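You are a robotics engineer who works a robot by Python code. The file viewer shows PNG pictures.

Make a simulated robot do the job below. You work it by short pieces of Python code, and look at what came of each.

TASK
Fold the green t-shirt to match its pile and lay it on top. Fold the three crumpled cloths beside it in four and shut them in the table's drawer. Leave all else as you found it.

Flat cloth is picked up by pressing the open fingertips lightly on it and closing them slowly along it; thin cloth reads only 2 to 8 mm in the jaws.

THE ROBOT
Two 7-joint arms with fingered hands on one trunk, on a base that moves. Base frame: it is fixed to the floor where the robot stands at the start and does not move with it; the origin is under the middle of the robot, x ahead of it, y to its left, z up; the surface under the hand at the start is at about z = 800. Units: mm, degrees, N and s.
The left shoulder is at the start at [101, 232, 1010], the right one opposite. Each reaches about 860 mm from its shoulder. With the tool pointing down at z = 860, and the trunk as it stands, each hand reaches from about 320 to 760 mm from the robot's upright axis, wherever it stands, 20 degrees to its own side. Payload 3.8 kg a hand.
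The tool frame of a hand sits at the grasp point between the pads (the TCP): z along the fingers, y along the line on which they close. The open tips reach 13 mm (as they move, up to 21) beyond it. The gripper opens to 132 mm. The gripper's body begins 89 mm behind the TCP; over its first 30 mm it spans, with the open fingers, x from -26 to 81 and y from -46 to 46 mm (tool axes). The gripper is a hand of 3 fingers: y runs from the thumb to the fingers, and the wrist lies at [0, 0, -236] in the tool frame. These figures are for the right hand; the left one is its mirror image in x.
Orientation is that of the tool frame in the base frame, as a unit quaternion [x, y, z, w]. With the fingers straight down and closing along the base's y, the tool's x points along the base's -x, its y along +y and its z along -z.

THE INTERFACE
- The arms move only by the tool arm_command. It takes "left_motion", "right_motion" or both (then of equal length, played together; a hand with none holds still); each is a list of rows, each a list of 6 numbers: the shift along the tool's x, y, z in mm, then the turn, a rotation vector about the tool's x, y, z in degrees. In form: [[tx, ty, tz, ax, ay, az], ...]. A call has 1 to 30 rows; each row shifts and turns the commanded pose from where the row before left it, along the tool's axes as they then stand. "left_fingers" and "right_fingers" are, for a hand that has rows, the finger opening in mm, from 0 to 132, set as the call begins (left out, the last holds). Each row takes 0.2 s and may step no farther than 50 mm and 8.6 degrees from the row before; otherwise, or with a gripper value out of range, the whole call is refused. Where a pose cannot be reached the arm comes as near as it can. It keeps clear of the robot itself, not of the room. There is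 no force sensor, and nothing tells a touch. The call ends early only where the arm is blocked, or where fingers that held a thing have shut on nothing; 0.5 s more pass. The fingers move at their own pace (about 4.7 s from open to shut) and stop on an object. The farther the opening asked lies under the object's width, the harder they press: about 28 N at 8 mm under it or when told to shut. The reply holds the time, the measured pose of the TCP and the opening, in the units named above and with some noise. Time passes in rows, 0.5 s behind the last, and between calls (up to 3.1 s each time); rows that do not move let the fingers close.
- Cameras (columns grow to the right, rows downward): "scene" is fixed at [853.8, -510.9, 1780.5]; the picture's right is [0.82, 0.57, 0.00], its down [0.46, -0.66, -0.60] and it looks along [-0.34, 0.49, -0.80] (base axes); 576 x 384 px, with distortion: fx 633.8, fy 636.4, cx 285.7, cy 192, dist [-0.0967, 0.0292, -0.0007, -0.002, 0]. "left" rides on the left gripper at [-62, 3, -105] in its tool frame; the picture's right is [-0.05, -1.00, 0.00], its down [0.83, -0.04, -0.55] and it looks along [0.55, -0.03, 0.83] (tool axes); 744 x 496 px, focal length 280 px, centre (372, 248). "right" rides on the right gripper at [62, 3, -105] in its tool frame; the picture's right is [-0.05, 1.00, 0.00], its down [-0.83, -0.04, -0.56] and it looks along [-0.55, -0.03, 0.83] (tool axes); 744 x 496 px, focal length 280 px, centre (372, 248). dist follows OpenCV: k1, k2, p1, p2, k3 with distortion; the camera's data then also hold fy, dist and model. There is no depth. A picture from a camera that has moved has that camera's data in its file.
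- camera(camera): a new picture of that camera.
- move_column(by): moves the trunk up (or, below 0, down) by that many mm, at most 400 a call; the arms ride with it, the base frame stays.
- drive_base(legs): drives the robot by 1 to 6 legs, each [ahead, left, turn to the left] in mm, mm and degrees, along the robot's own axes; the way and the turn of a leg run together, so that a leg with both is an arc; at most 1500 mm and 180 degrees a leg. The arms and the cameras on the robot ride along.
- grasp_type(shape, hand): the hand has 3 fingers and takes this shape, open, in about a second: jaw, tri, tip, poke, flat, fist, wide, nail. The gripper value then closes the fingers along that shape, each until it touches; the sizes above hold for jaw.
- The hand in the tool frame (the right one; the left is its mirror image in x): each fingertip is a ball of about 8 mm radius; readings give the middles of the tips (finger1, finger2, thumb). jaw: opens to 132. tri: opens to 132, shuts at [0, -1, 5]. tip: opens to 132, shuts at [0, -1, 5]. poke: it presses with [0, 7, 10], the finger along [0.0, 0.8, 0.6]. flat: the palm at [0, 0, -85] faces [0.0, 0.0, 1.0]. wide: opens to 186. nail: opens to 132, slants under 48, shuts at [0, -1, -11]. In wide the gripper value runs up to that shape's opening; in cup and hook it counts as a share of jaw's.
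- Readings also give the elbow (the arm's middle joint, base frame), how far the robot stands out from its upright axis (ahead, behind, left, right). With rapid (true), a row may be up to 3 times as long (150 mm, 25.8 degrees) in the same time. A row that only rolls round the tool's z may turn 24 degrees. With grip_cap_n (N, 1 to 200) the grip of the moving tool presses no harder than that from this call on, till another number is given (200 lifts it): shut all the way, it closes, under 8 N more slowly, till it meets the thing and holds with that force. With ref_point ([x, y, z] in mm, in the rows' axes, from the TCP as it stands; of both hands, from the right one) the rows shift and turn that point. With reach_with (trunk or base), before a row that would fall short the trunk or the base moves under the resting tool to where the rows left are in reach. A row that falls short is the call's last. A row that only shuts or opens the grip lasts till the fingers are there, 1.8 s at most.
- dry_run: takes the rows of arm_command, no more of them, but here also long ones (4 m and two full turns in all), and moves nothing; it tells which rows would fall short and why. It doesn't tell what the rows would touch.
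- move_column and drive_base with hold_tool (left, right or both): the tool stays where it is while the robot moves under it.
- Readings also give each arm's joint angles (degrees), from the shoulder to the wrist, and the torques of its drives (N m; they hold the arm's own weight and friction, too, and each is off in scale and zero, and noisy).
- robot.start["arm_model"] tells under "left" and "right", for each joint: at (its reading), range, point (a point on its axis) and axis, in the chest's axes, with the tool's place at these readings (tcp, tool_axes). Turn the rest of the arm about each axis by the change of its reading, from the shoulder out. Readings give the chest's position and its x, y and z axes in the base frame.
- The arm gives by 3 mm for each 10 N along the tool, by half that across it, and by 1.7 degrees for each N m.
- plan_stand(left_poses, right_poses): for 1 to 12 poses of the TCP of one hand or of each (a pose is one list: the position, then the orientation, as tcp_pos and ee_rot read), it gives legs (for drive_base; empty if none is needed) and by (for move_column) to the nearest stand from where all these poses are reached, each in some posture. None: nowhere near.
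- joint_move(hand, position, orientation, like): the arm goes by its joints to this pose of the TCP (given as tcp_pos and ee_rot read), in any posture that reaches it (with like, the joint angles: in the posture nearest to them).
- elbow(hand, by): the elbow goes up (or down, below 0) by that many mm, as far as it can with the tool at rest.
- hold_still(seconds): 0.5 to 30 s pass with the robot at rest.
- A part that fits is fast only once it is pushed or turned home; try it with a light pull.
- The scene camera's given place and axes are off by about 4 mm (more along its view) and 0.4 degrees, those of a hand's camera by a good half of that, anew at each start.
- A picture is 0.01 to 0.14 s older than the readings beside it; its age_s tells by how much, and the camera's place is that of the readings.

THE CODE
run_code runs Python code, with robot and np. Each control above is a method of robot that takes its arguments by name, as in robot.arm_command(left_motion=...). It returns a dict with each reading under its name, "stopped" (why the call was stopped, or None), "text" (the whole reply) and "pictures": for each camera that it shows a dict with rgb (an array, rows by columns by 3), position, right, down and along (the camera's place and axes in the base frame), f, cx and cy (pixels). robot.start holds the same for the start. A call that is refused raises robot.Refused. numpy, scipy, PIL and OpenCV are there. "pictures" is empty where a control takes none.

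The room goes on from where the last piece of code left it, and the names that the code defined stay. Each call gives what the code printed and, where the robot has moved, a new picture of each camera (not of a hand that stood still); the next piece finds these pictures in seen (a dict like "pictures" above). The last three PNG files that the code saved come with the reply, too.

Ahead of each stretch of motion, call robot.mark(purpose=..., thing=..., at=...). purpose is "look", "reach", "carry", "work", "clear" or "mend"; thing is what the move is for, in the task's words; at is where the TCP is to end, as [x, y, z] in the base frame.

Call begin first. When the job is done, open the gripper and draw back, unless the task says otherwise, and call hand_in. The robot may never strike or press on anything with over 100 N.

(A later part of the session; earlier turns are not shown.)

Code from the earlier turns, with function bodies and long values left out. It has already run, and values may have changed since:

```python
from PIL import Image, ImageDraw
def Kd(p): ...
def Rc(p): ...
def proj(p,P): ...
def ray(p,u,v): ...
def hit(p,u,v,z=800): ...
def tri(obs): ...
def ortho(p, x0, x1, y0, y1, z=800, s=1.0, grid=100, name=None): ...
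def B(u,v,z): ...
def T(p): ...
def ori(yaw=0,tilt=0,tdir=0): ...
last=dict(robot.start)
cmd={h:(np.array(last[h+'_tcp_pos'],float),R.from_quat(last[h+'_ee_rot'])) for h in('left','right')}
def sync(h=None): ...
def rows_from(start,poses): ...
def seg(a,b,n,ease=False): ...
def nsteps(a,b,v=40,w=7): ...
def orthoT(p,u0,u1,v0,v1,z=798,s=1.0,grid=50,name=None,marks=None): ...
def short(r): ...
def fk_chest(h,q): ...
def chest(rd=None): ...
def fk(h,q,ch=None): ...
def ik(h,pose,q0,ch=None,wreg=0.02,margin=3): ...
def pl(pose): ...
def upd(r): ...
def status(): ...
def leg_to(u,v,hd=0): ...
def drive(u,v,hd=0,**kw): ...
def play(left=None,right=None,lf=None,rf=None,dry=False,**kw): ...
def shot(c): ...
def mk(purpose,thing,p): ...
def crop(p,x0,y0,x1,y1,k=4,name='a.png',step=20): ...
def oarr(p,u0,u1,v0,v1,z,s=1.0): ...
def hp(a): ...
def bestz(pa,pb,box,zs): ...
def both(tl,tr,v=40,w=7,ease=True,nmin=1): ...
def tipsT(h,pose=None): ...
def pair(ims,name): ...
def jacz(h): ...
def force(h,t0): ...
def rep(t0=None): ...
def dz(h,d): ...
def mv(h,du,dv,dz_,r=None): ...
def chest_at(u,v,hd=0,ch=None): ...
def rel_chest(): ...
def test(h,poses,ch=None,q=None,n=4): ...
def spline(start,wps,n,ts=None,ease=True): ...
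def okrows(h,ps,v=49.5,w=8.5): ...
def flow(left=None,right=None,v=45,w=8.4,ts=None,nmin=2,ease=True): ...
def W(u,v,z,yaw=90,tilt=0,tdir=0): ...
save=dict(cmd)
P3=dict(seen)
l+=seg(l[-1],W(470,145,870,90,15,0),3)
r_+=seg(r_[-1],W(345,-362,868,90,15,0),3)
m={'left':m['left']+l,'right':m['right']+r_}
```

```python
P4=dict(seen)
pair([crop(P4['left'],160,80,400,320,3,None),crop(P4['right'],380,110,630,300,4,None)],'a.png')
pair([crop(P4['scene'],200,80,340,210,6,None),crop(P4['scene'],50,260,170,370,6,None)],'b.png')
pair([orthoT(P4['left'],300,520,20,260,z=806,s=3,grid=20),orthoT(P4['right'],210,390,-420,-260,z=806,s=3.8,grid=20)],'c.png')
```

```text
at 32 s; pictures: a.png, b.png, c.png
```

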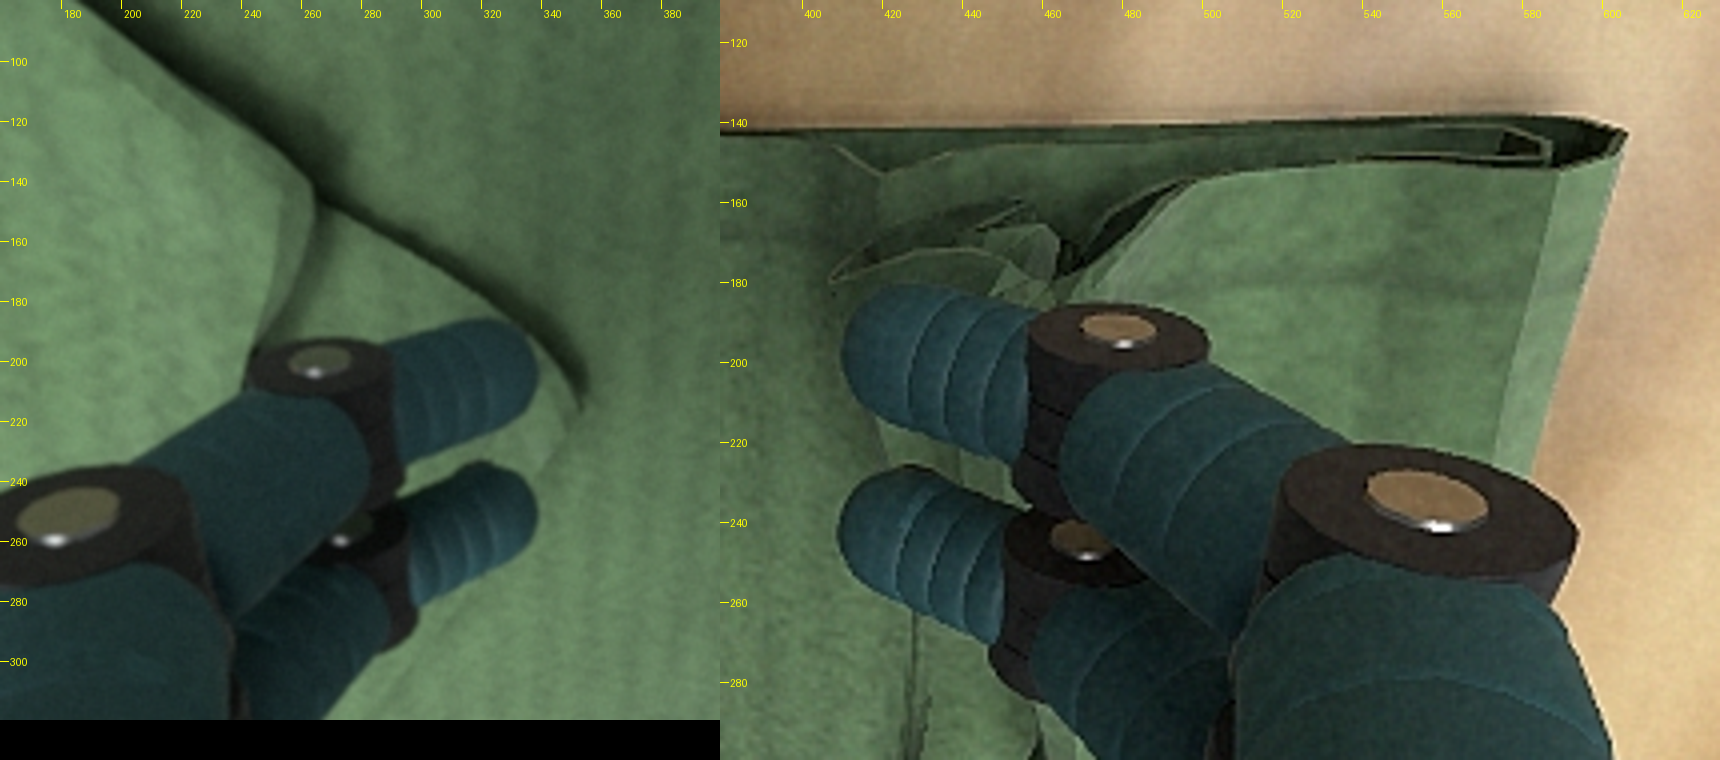

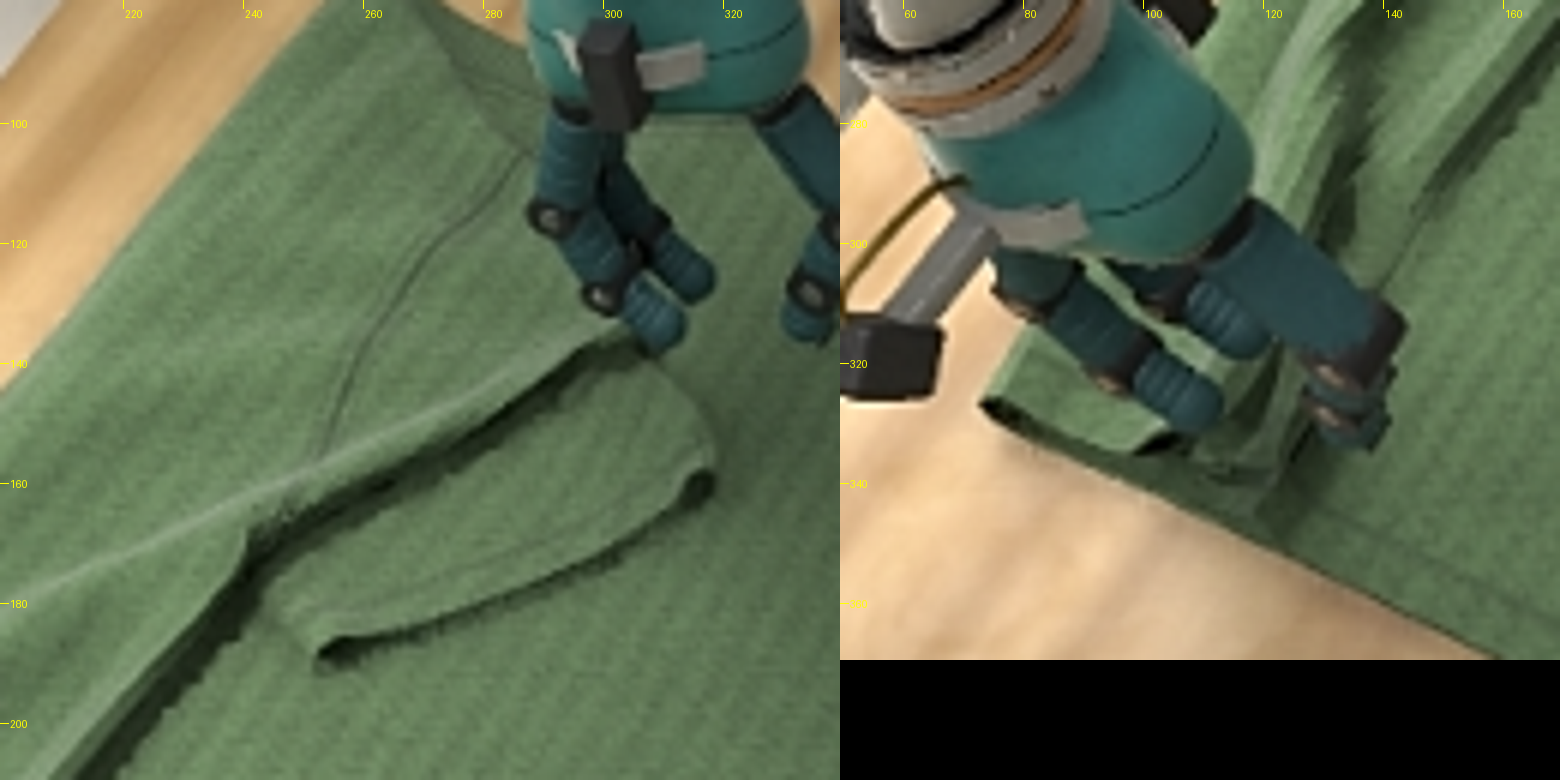

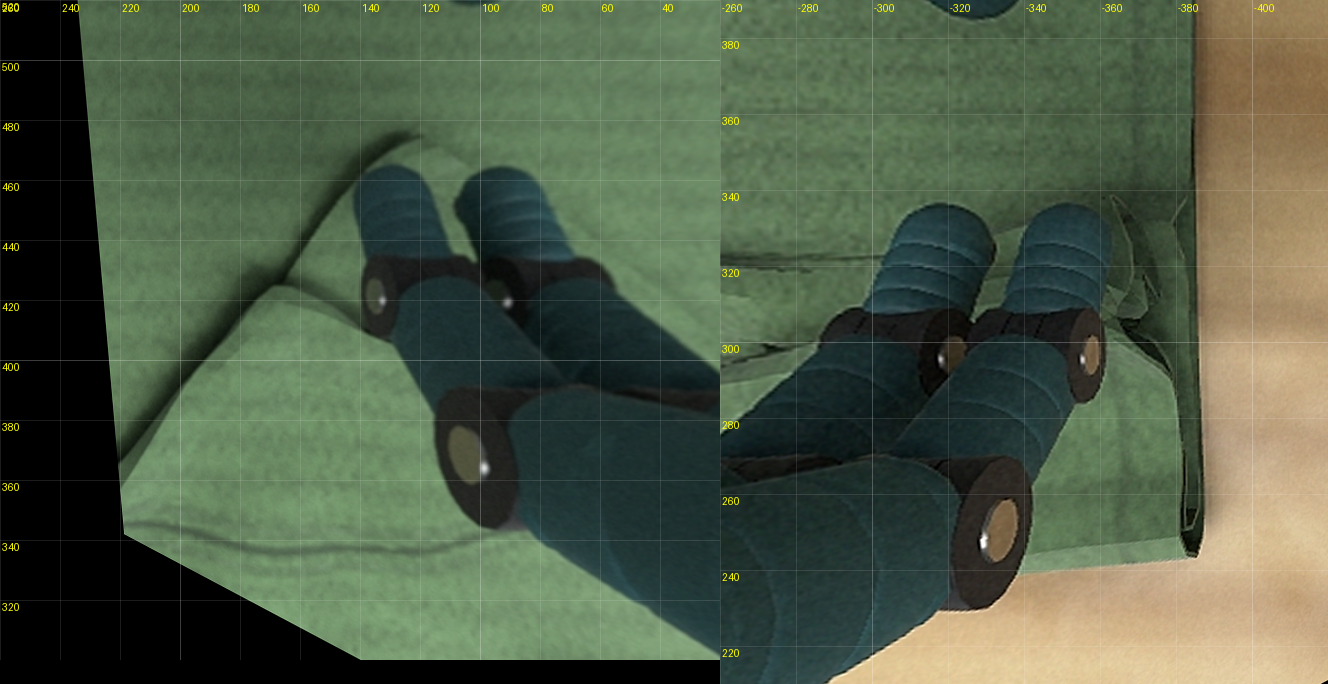

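```python
mk('mend','green t-shirt',B(446,121,818))
r=play(**flow([W(446,121,842)],[W(327,-350,846)],v=12,w=6),lf=20,rf=20); status()
P5={c:shot(c) for c in('left','right','scene')}
pair([crop(P5['left'],240,100,480,320,3,None),crop(P5['right'],300,120,550,300,4,None)],'a.png')
pair([orthoT(P5['left'],360,520,20,220,z=806,s=3.5,grid=20,marks=tipsT('left')),orthoT(P5['right'],230,390,-420,-260,z=808,s=3.8,grid=20,marks=tipsT('right'))],'c.png')
```

```text
t 33.5 base uv [-178.7 -106.2] hd 0.0 chest [-122. -105.  994.] travel [-292.0, 190.0]
left tcpT [445.3 120.9 842.2] cmd [446. 121. 842.] w 19.2 q [ 138.   63. -103.   76.  -68.   82.   38.]
right tcpT [ 326.  -349.7  845.9] cmd [ 327. -350.  846.] w 19.0 q [129.  83. -86. 109. -75.  88.  54.]
at 34 s; pictures: scene, right, left, a.png, c.png
```

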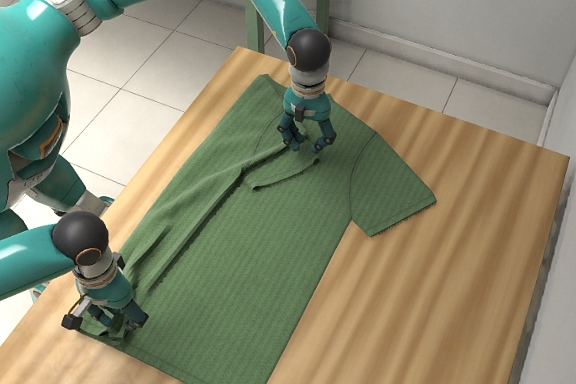

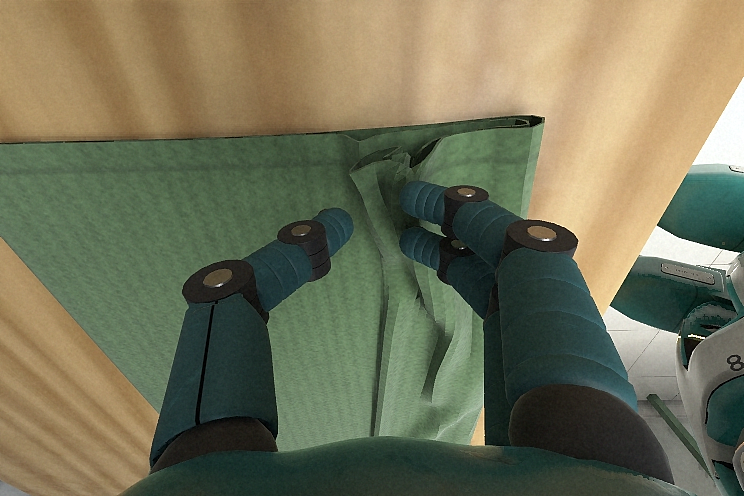

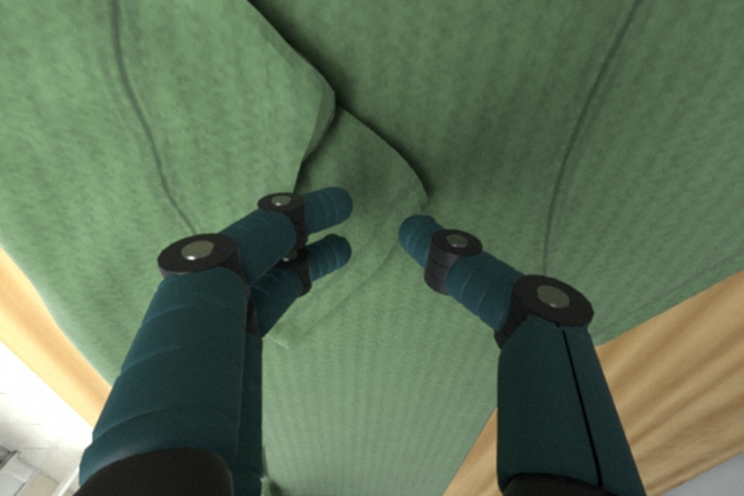

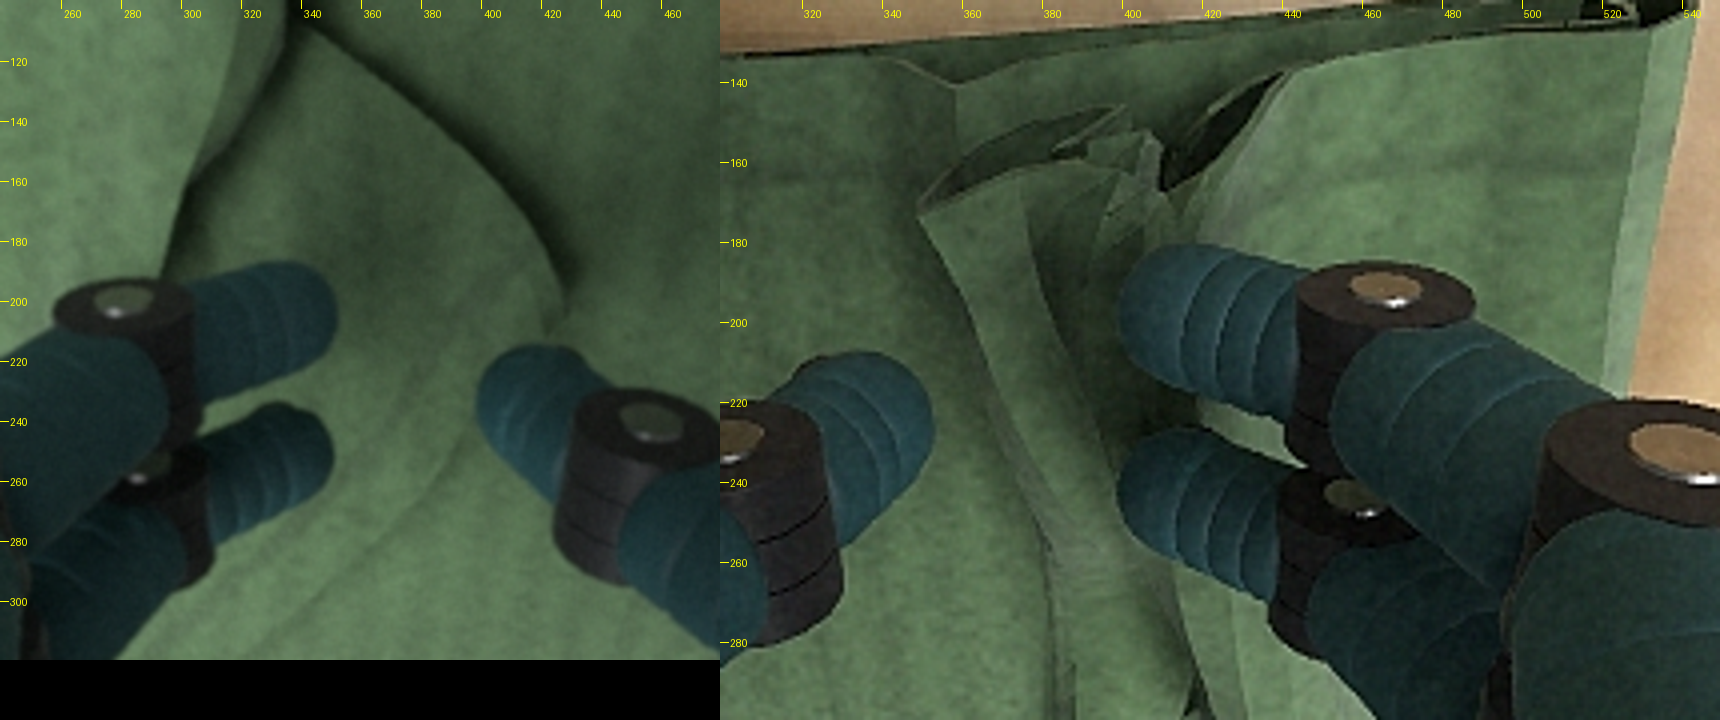

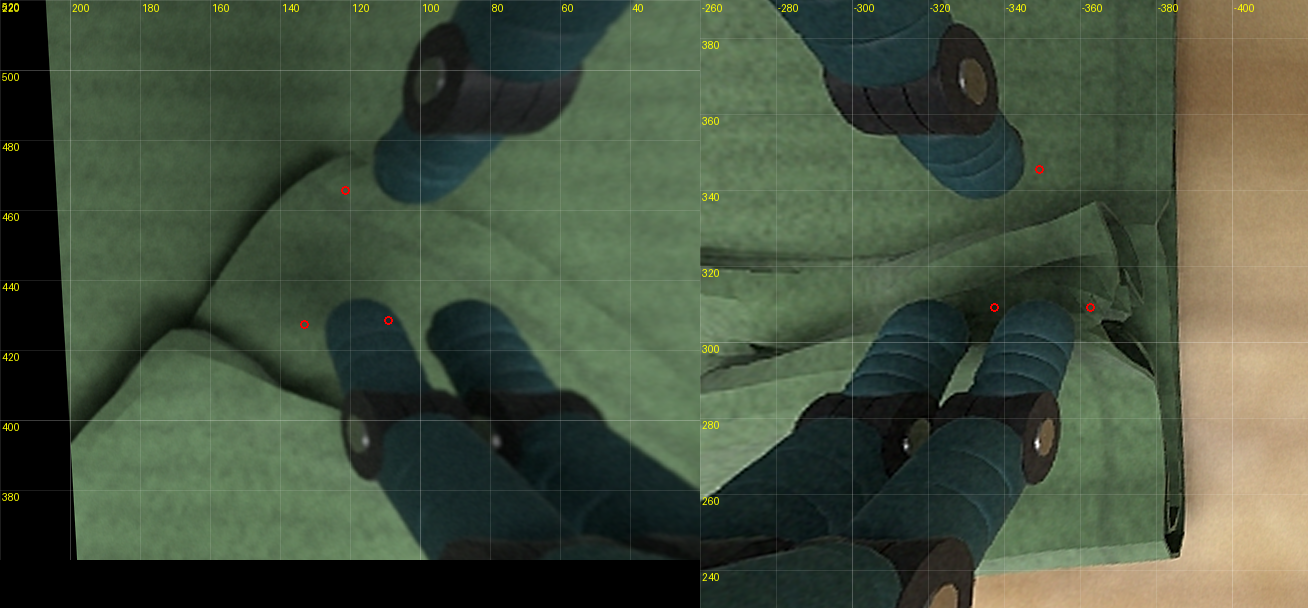

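```python
for a,b in [((406.5,180),(349,172)),((455,159),(401,146)),((420,153),(358.5,141)),((606,143),(544,118)),((463,178),(410,167))]:
    X,e=tri([(P4['right'],*a),(P5['right'],*b)]);print(np.round(T(X),1),e)
for a,b in [((354,213),(428,203)),((264,146),(337,105))]:
    X,e=tri([(P4['left'],*a),(P5['left'],*b)]);print(np.round(T(X),1),e)
r=play(**flow([W(448,122,818)],[W(325,-349,821)],v=9)); rep()
r=play(left=[cmd['left']]*4,right=[cmd['right']]*4,lf=0,rf=0); rep(); print(last['left_fingertips'],last['right_fingertips'])
```

```text
[ 333.8 -374.9  838.5] [array([-0., -0.]), array([0., 0.])]
[ 312.  -381.6  826.7] [array([0.4, 1. ]), array([-0.6, -1.1])]
[ 330.3 -381.8  816.5] [array([-0., -0.]), array([-0.,  0.])]
[ 246.7 -386.8  813.4] [array([0. , 0.4]), array([-0.2, -0.4])]
[ 306.9 -369.7  819. ] [array([0.2, 0.6]), array([-0.3, -0.7])]
[478.9 114.7 792.2] [array([0.8, 0.3]), array([-0.9, -0.5])]
[425.5 165.  800.3] [array([ 2. , -0.4]), array([-2.3,  0.3])]
left cmd z 818.0 err [-1.2 -0.3  0.8] w 19.2 tips [4.6, 5.6, 4.6] F  [11.27, 1.62, 6.51, -2.32, -0.07, -0.11, -0.09]
right cmd z 821.0 err [-1.2  0.4  0.2] w 19.0 tips [6.1, 5.8, 3.8] F  [14.2, 3.7, 4.64, -2.1, -0.2, -0.27, 0.17]
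left cmd z 818.0 err [-1.1 -0.2  0.9] w 0.0 tips [2.8, 4.1, 2.4] F  [11.64, 1.31, 6.41, -2.92, -0.1, -0.02, -0.15]
right cmd z 821.0 err [-1.2  0.4  0.3] w 0.0 tips [3.4, 3.2, 0.5] F  [14.72, 3.9, 4.82, -1.77, -0.15, -0.11, 0.2]
[[-12.6, -2.1, 2.8], [11.7, -2.1, 4.1], [-0.1, 1.7, 2.4]] [[12.2, -4.7, 3.4], [-11.5, -1.5, 3.2], [-0.4, 1.4, 0.5]]
at 37 s; pictures: scene, right, left
```

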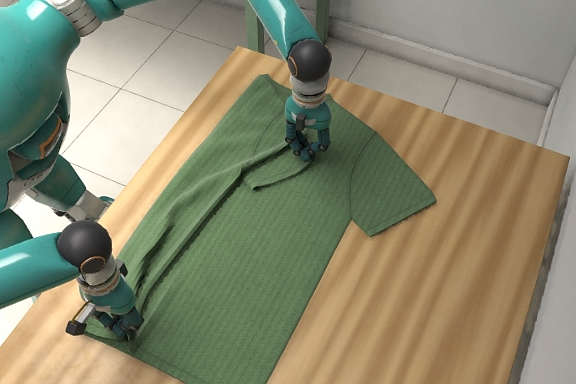

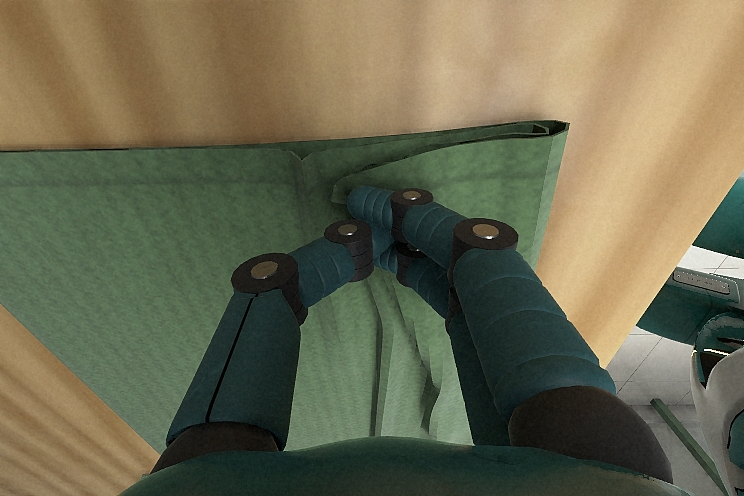

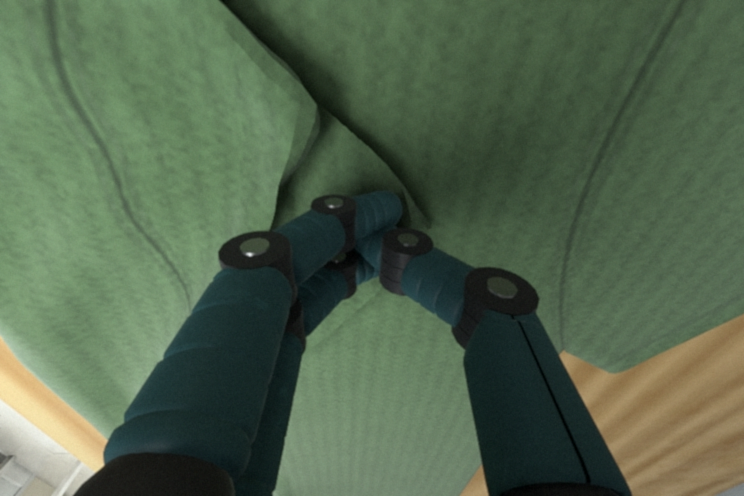

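```python
P6=dict(seen)
pair([crop(P6['left'],240,80,480,320,3,None),crop(P6['right'],280,110,580,340,3,None)],'a.png')
pair([crop(P6['scene'],220,90,350,210,6,None),crop(P6['scene'],60,240,190,370,6,None)],'b.png')
```

```text
at 37 s; pictures: a.png, b.png
```

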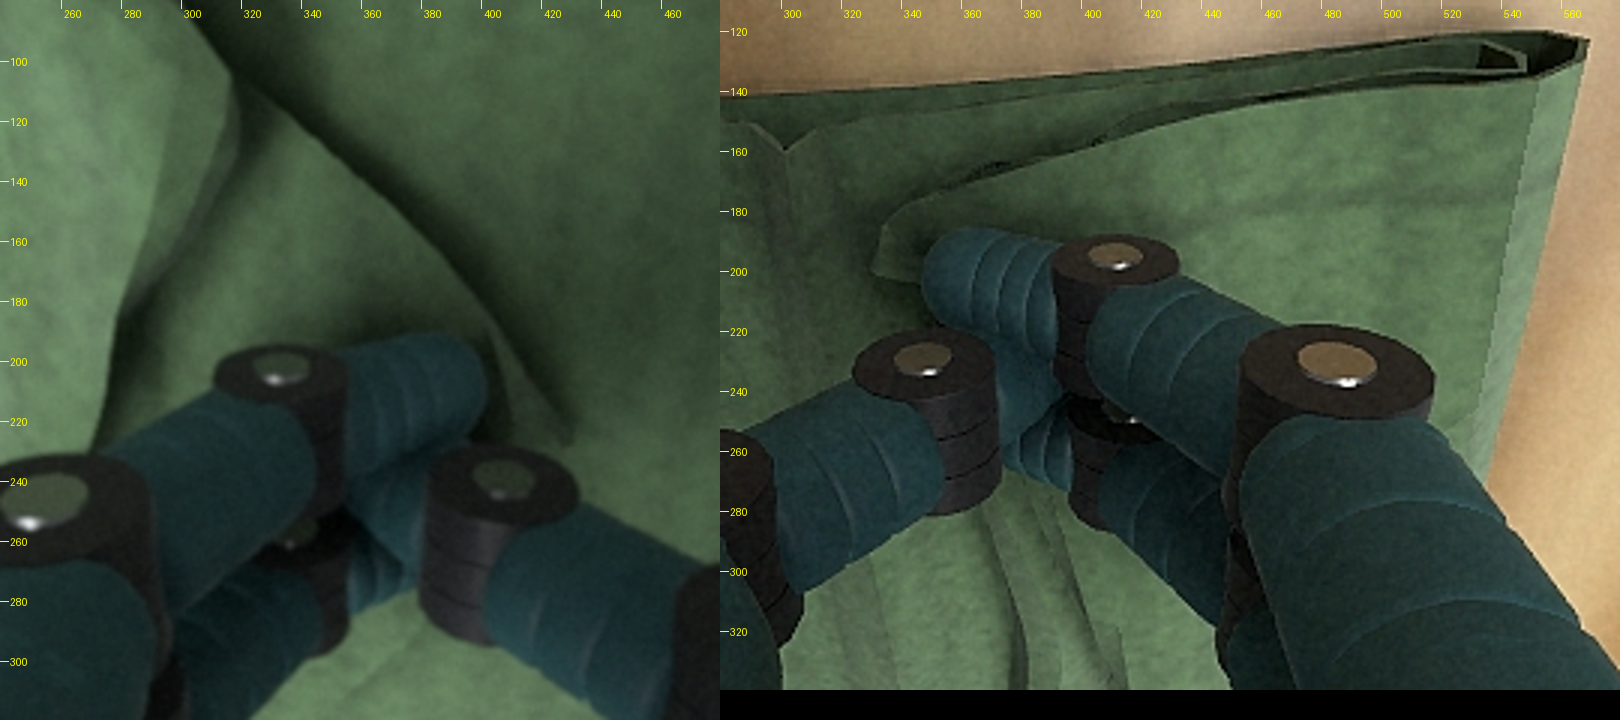

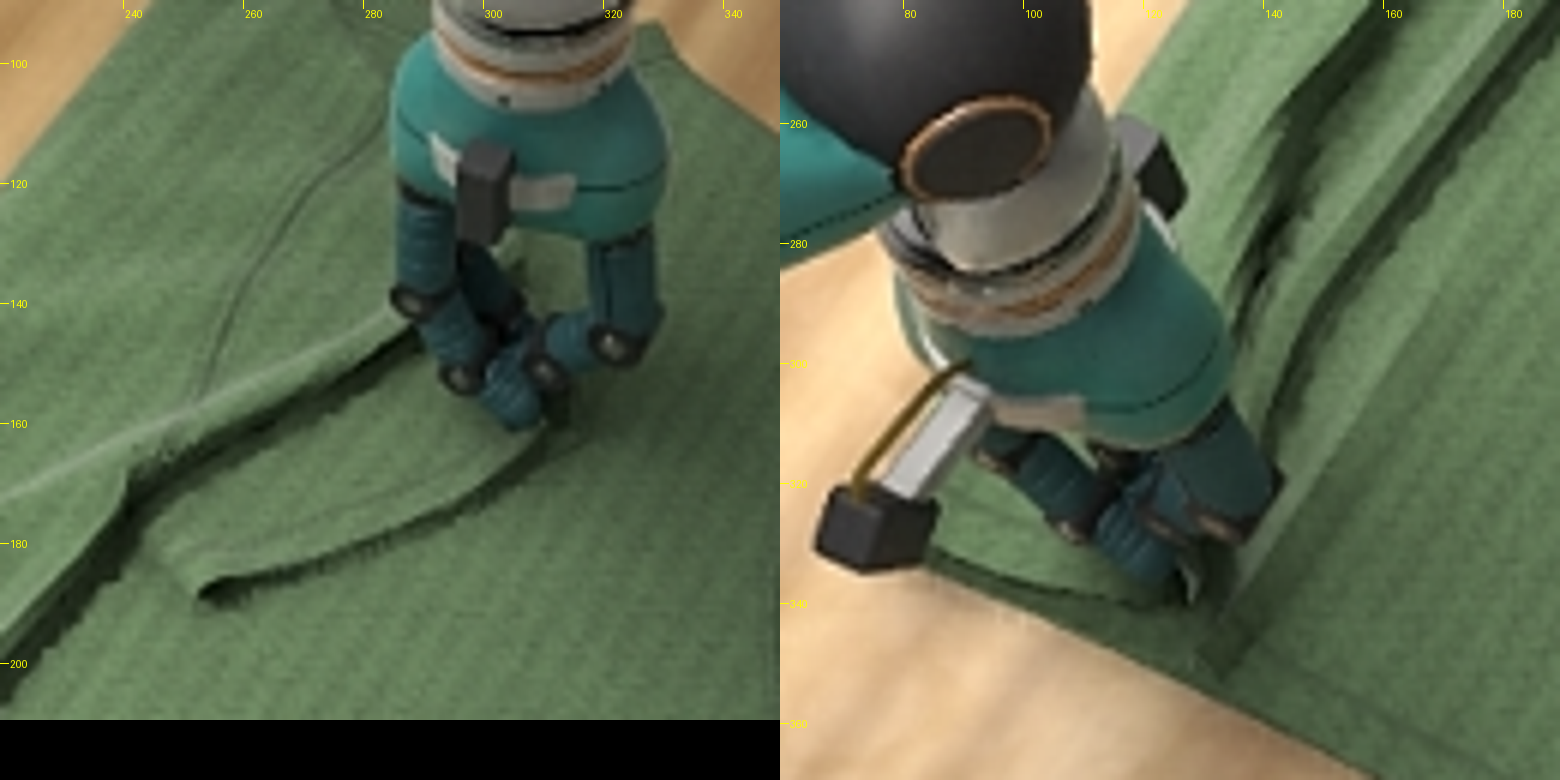

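```python
def gap(h):
    t=last[h+'_fingertips']; return round((t[0][1]+t[1][1])/2-t[2][1],1)
mk('mend','green t-shirt',B(440,121,815))
l=seg(cmd['left'],W(446,122,832),2)+seg(W(446,122,832),W(442,122,830),4); r_=seg(cmd['right'],W(322,-345,875),6)
r=play(left=l,right=r_,lf=28,rf=36); rep()
P7={c:shot(c) for c in('left','right','scene')}
pair([orthoT(P7['left'],360,520,20,220,z=804,s=3.5,grid=20,marks=tipsT('left')),orthoT(P7['right'],220,400,-420,-220,z=808,s=3.3,grid=20,marks=tipsT('right'))],'c.png')
```

```text
left cmd z 830.0 err [ 0.1 -0.1  0.6] w 29.2 tips [4.7, 5.2, 3.8] F  [11.37, 1.69, 6.61, -2.85, -0.08, 0.02, -0.12]
right cmd z 875.0 err [-1.6  1.1  0.6] w 35.0 tips [5.0, 4.6, 4.5] F  [14.99, 2.11, 4.8, -2.37, -0.14, -0.1, 0.24]
at 39 s; pictures: scene, right, left, c.png
```

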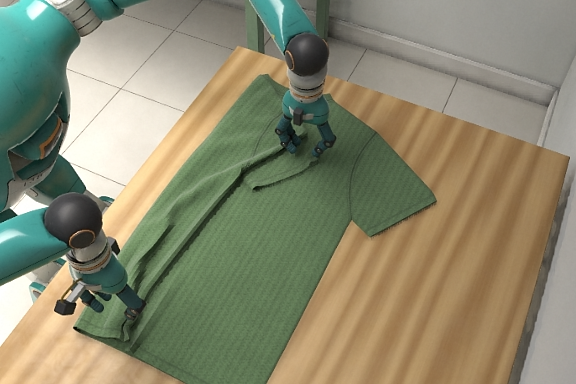

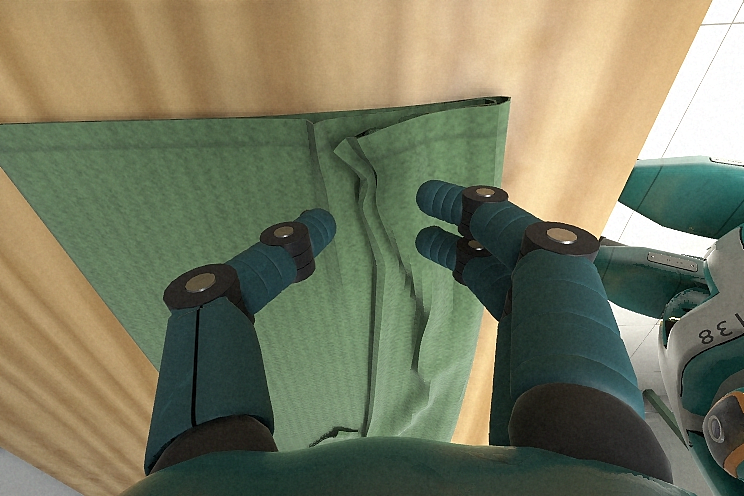

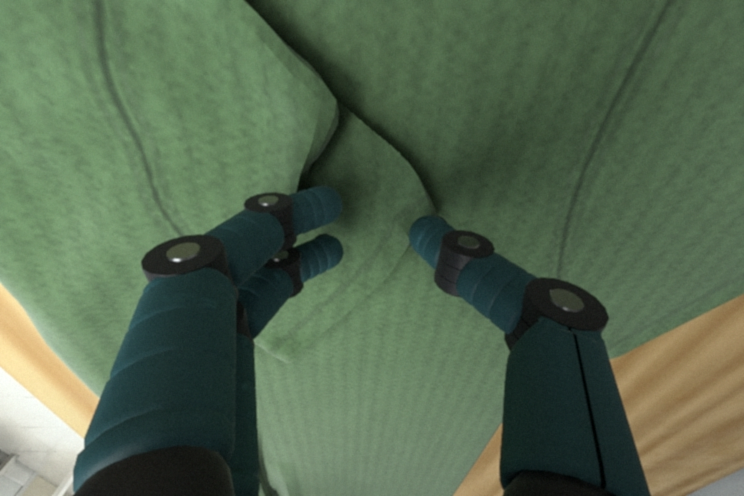

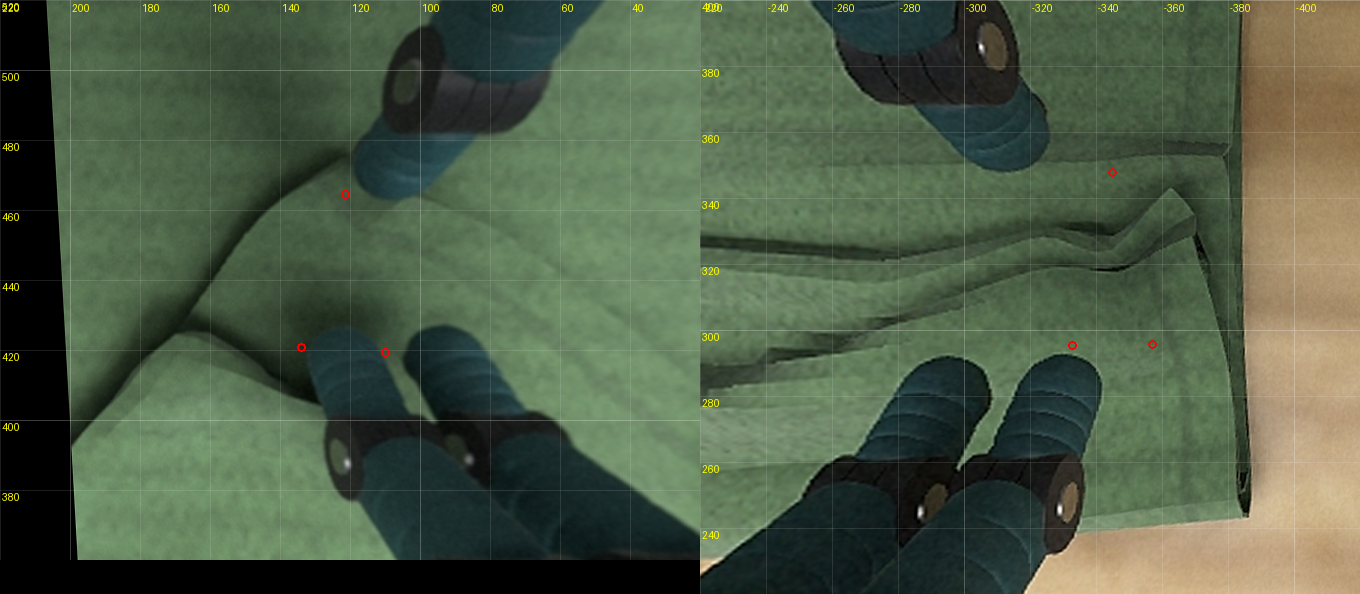

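```python
play(left=seg(cmd['left'],W(442,122,818),3)); t0={h:np.array(last[h+'_joint torques']) for h in cmd}
def rep1(h): print(h,'cmd z',round(cmd[h][0][2],1),'meas',last[h+'_tcp_pos'][2],'F',np.round(force(h,t0[h]),1),'w',last[h+'_width'],'gap',gap(h))
rep1('left')
for z in (815,813.5,812):
    play(left=[W(442,122,z)]); rep1('left')
    if last['left_tcp_pos'][2]-z>1.3: break
```

```text
left cmd z 818.0 meas 818.4 F [-0. -0. -0.] w 29.2 gap 44.4
left cmd z 815.0 meas 816.1 F [-1.   0.1  0.8] w 29.4 gap 44.4
left cmd z 813.5 meas 814.6 F [-0.2  0.5  0.8] w 29.4 gap 44.4
left cmd z 812.0 meas 814.1 F [0.6 0.4 1.7] w 27.2 gap 44.4
at 41 s; pictures: scene, left
```

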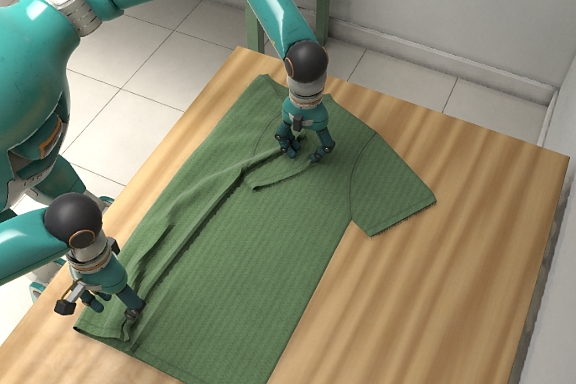

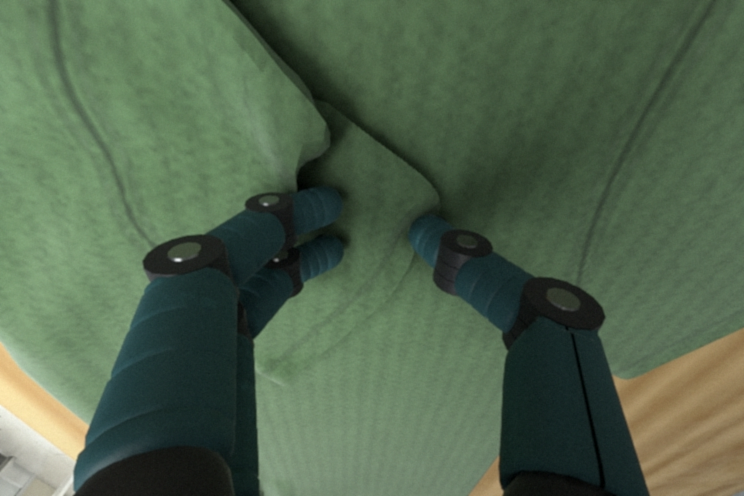

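```python
play(left=[W(442,122,812.6)]*6,lf=0); rep1('left'); print(last['left_fingertips'])
a=shot('left')
if gap('left')>4:
    play(left=seg(cmd['left'],W(434,124,848),4)); rep1('left')
Image.fromarray(a['rgb']).save('a.png')
```

```text
left cmd z 812.6 meas 814.8 F [-0.1 -0.9  2.2] w 0.0 gap 13.6
[[-12.1, 6.0, 5.3], [12.4, 4.9, 5.1], [0.2, -8.2, 3.8]]
left cmd z 848.0 meas 848.8 F [-1.4  0.2  0.4] w 0.0 gap 13.6
at 46 s; pictures: scene, left, a.png
```

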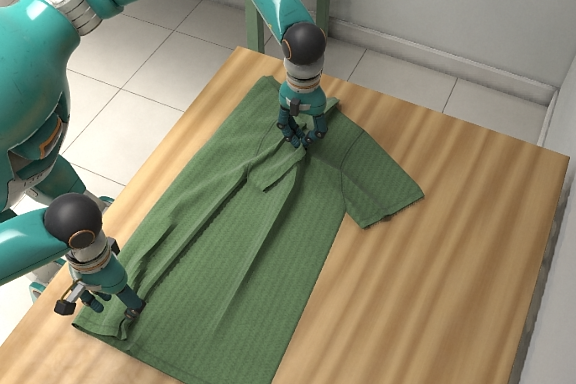

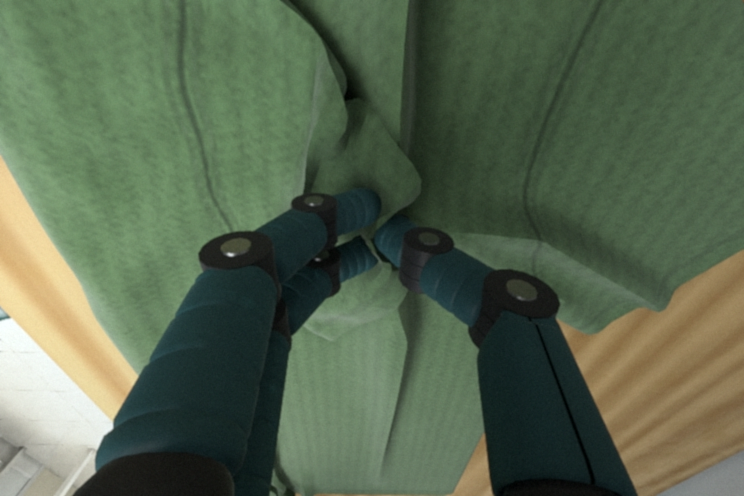

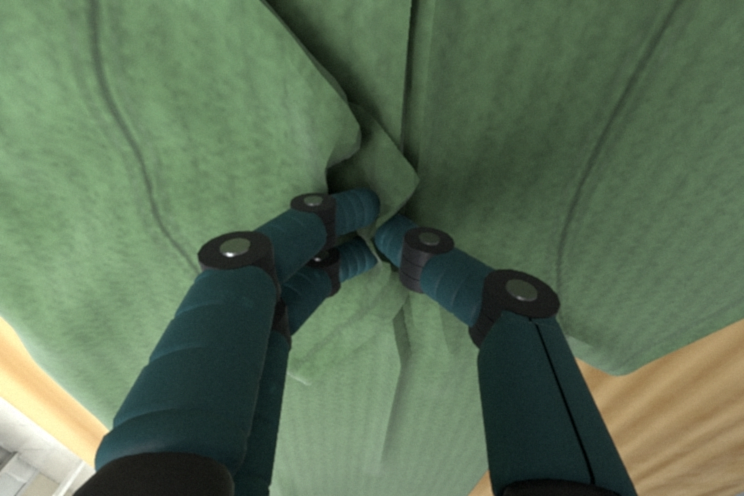

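```python
mk('mend','green t-shirt',B(500,125,880))
l=seg(cmd['left'],W(440,123,830),3)+[W(440,123,830)]*3+seg(W(440,123,830),W(500,125,885),4)
r_=seg(cmd['right'],W(385,-355,880),10)
play(left=l,right=r_,lf=24,rf=24)
r=drive(-20,-112); status()
P8={c:shot(c) for c in('left','right','scene')}
orthoT(P8['scene'],100,760,-480,380,z=801,s=1.5,name='b.png')
pair([orthoT(P8['left'],560,760,20,220,z=800,s=3.2,grid=20,marks=tipsT('left')),orthoT(P8['right'],460,660,-450,-250,z=798,s=3.2,grid=20,marks=tipsT('right'))],'c.png')
```

```text
t 49.8 base uv [ -14.6 -110.8] hd 0.3 chest [  40. -110.  994.] travel [-291.0, 190.0]
left tcpT [661.2 119.1 885.7] cmd [661.2 119.1 885.7] w 25.0 q [ 138.   52. -101.   50.  -65.   91.   24.]
right tcpT [ 545.  -360.4  879.9] cmd [ 545.  -360.4  879.9] w 23.1 q [131.  76. -84.  92. -74.  93.  46.]
at 50 s; pictures: scene, right, left, b.png, c.png
```

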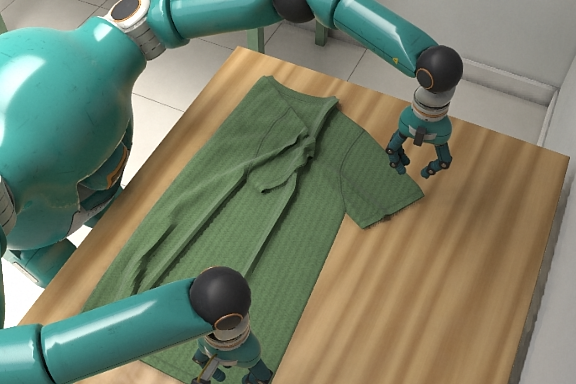

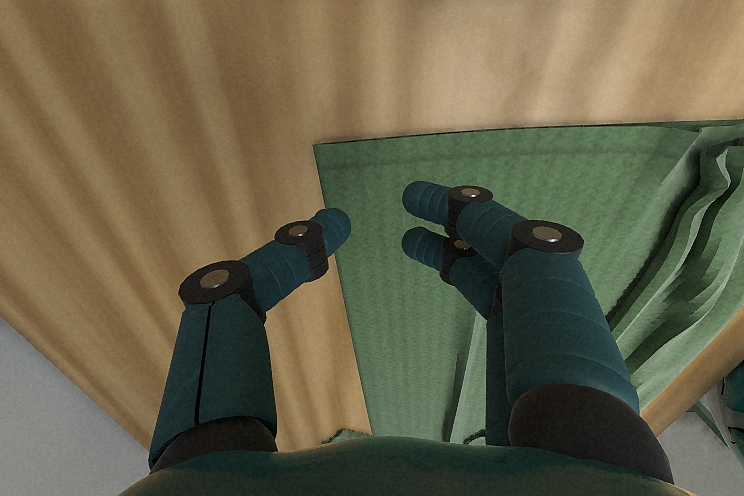

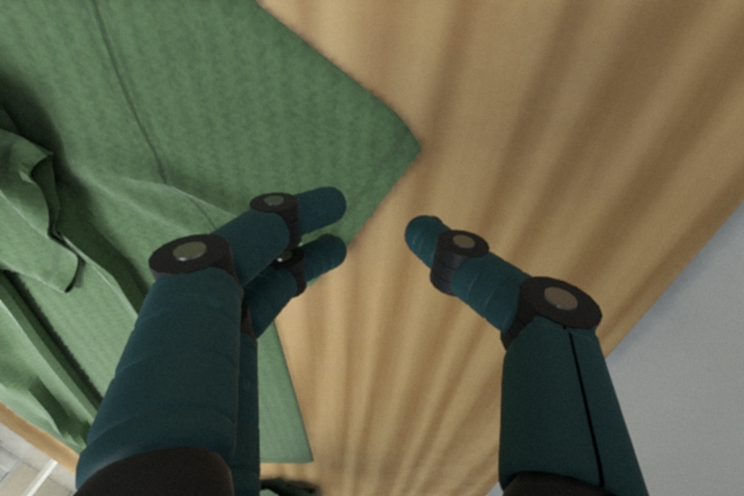

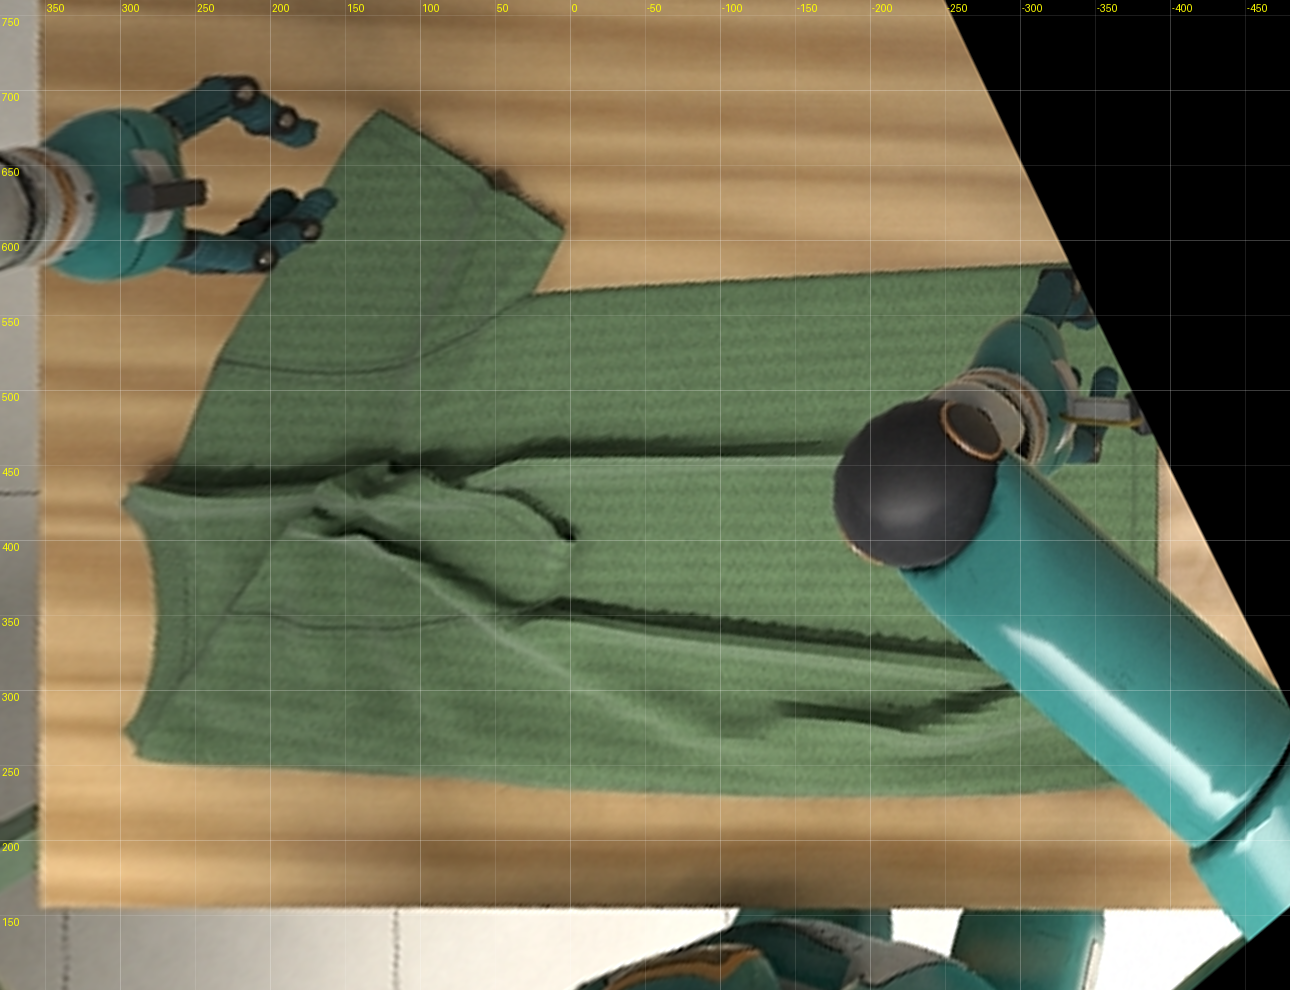

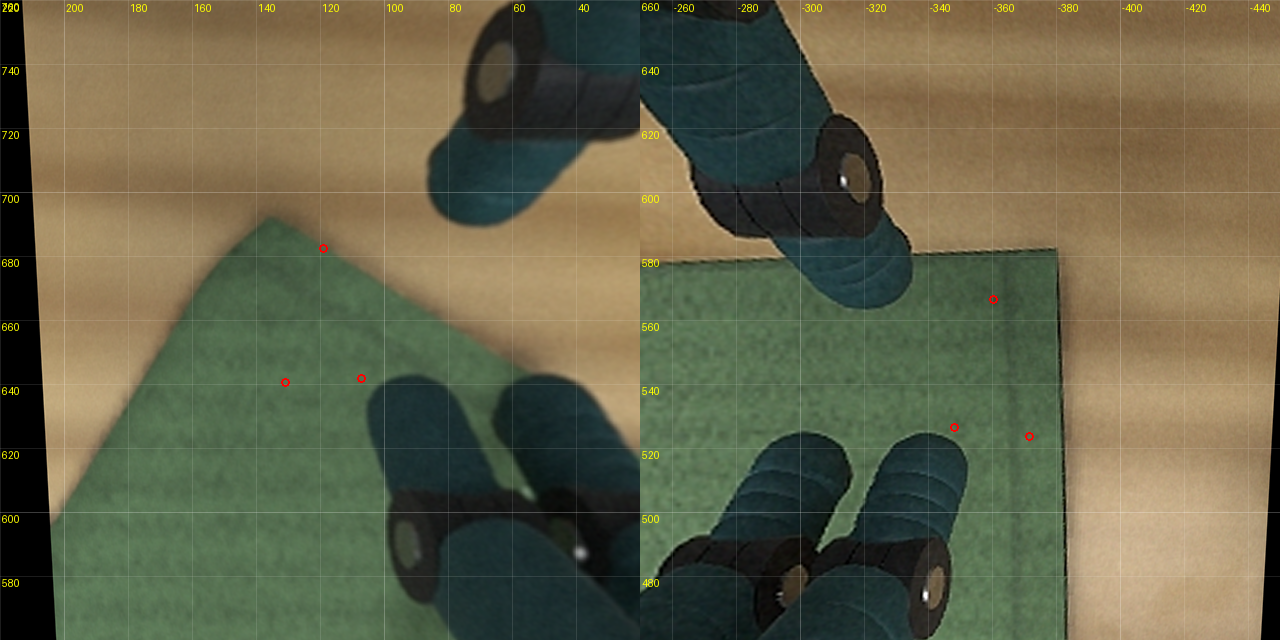

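```python
mk('reach','green t-shirt',B(664,135,812))
m=flow([W(664,135,835,90,1.5,180),W(664,135,818,90,1.5,180)],[W(557,-355,832,90,1.5,180),W(557,-355,815,90,1.5,180)],v=22)
m['left']+=seg(m['left'][-1],W(664,135,811.5,90,1.5,180),2); m['right']+=seg(m['right'][-1],W(557,-355,809,90,1.5,180),2)
play(**m); rep()
```

```text
left cmd z 811.5 err [ 0.1 -0.   0.7] w 25.0 tips [4.1, 4.9, 4.0] F  [12.89, 2.44, 5.12, -2.51, -0.01, 0.08, -0.08]
right cmd z 809.0 err [ 0.1 -0.1  2.1] w 23.1 tips [5.5, 4.5, 4.1] F  [16.4, 4.07, 4.38, -1.46, -0.06, -0.19, 0.2]
at 51 s; pictures: scene, right, left
```

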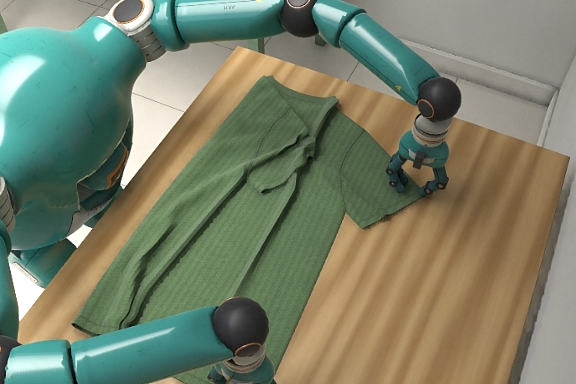

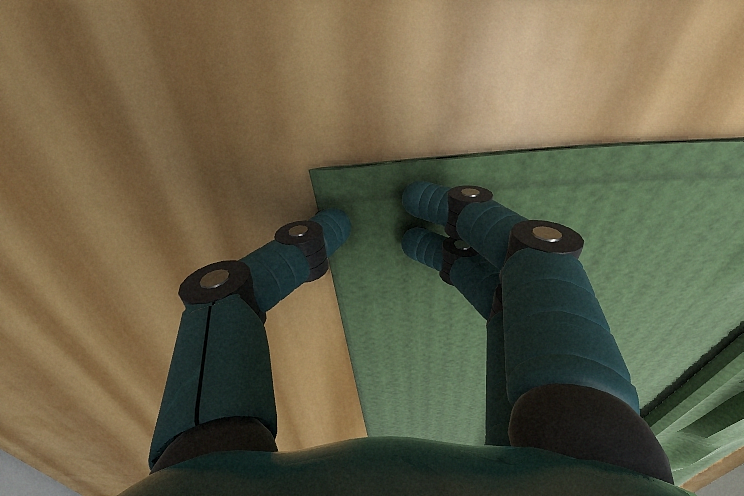

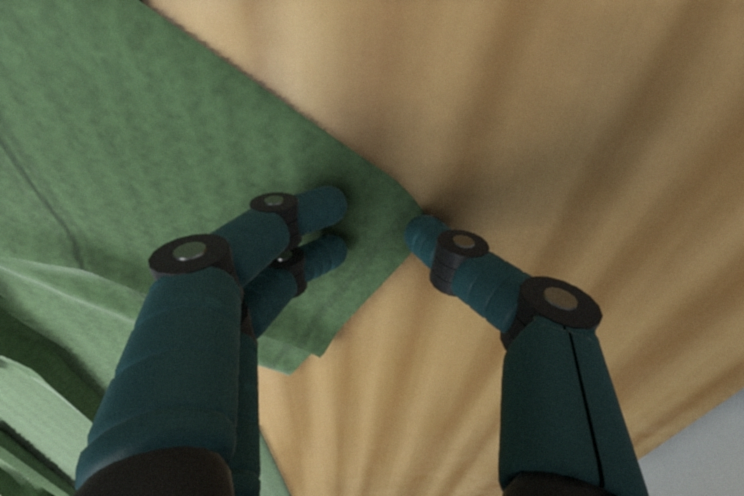

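```python
mk('work','green t-shirt',B(664,135,810))
play(left=[W(664,135,809.3,90,1.5,180)]); rep()
play(left=[cmd['left']]*5,right=[cmd['right']]*5,lf=0,rf=0); rep(); print(gap('left'),gap('right'),last['left_fingertips'],last['right_fingertips'])
```

```text
left cmd z 809.3 err [ 0.  -0.   2.5] w 25.2 tips [4.1, 4.9, 4.0] F  [12.21, 2.48, 4.98, -2.19, -0.02, 0.1, -0.09]
right cmd z 809.0 err [-0.  -0.1  2. ] w 24.1 tips [4.5, 4.5, 4.1] F  [16.67, 4.38, 4.41, -1.37, 0.05, -0.07, 0.18]
left cmd z 809.3 err [-0.4 -0.2  3.2] w 0.0 tips [6.1, 4.2, 2.7] F  [11.37, 1.78, 4.59, -2.22, -0.1, -0.2, -0.18]
right cmd z 809.0 err [-0.8  0.1  2.4] w 0.0 tips [6.1, 4.9, 4.3] F  [16.22, 5.05, 4.18, -1.64, -0.33, -0.27, 0.22]
4.6 12.2 [[-11.9, 6.1, 6.1], [12.2, -1.5, 4.2], [0.3, -2.3, 2.7]] [[12.1, 5.6, 6.1], [-11.5, 6.6, 4.9], [0.6, -6.1, 4.3]]
at 55 s; pictures: scene, right, left
```

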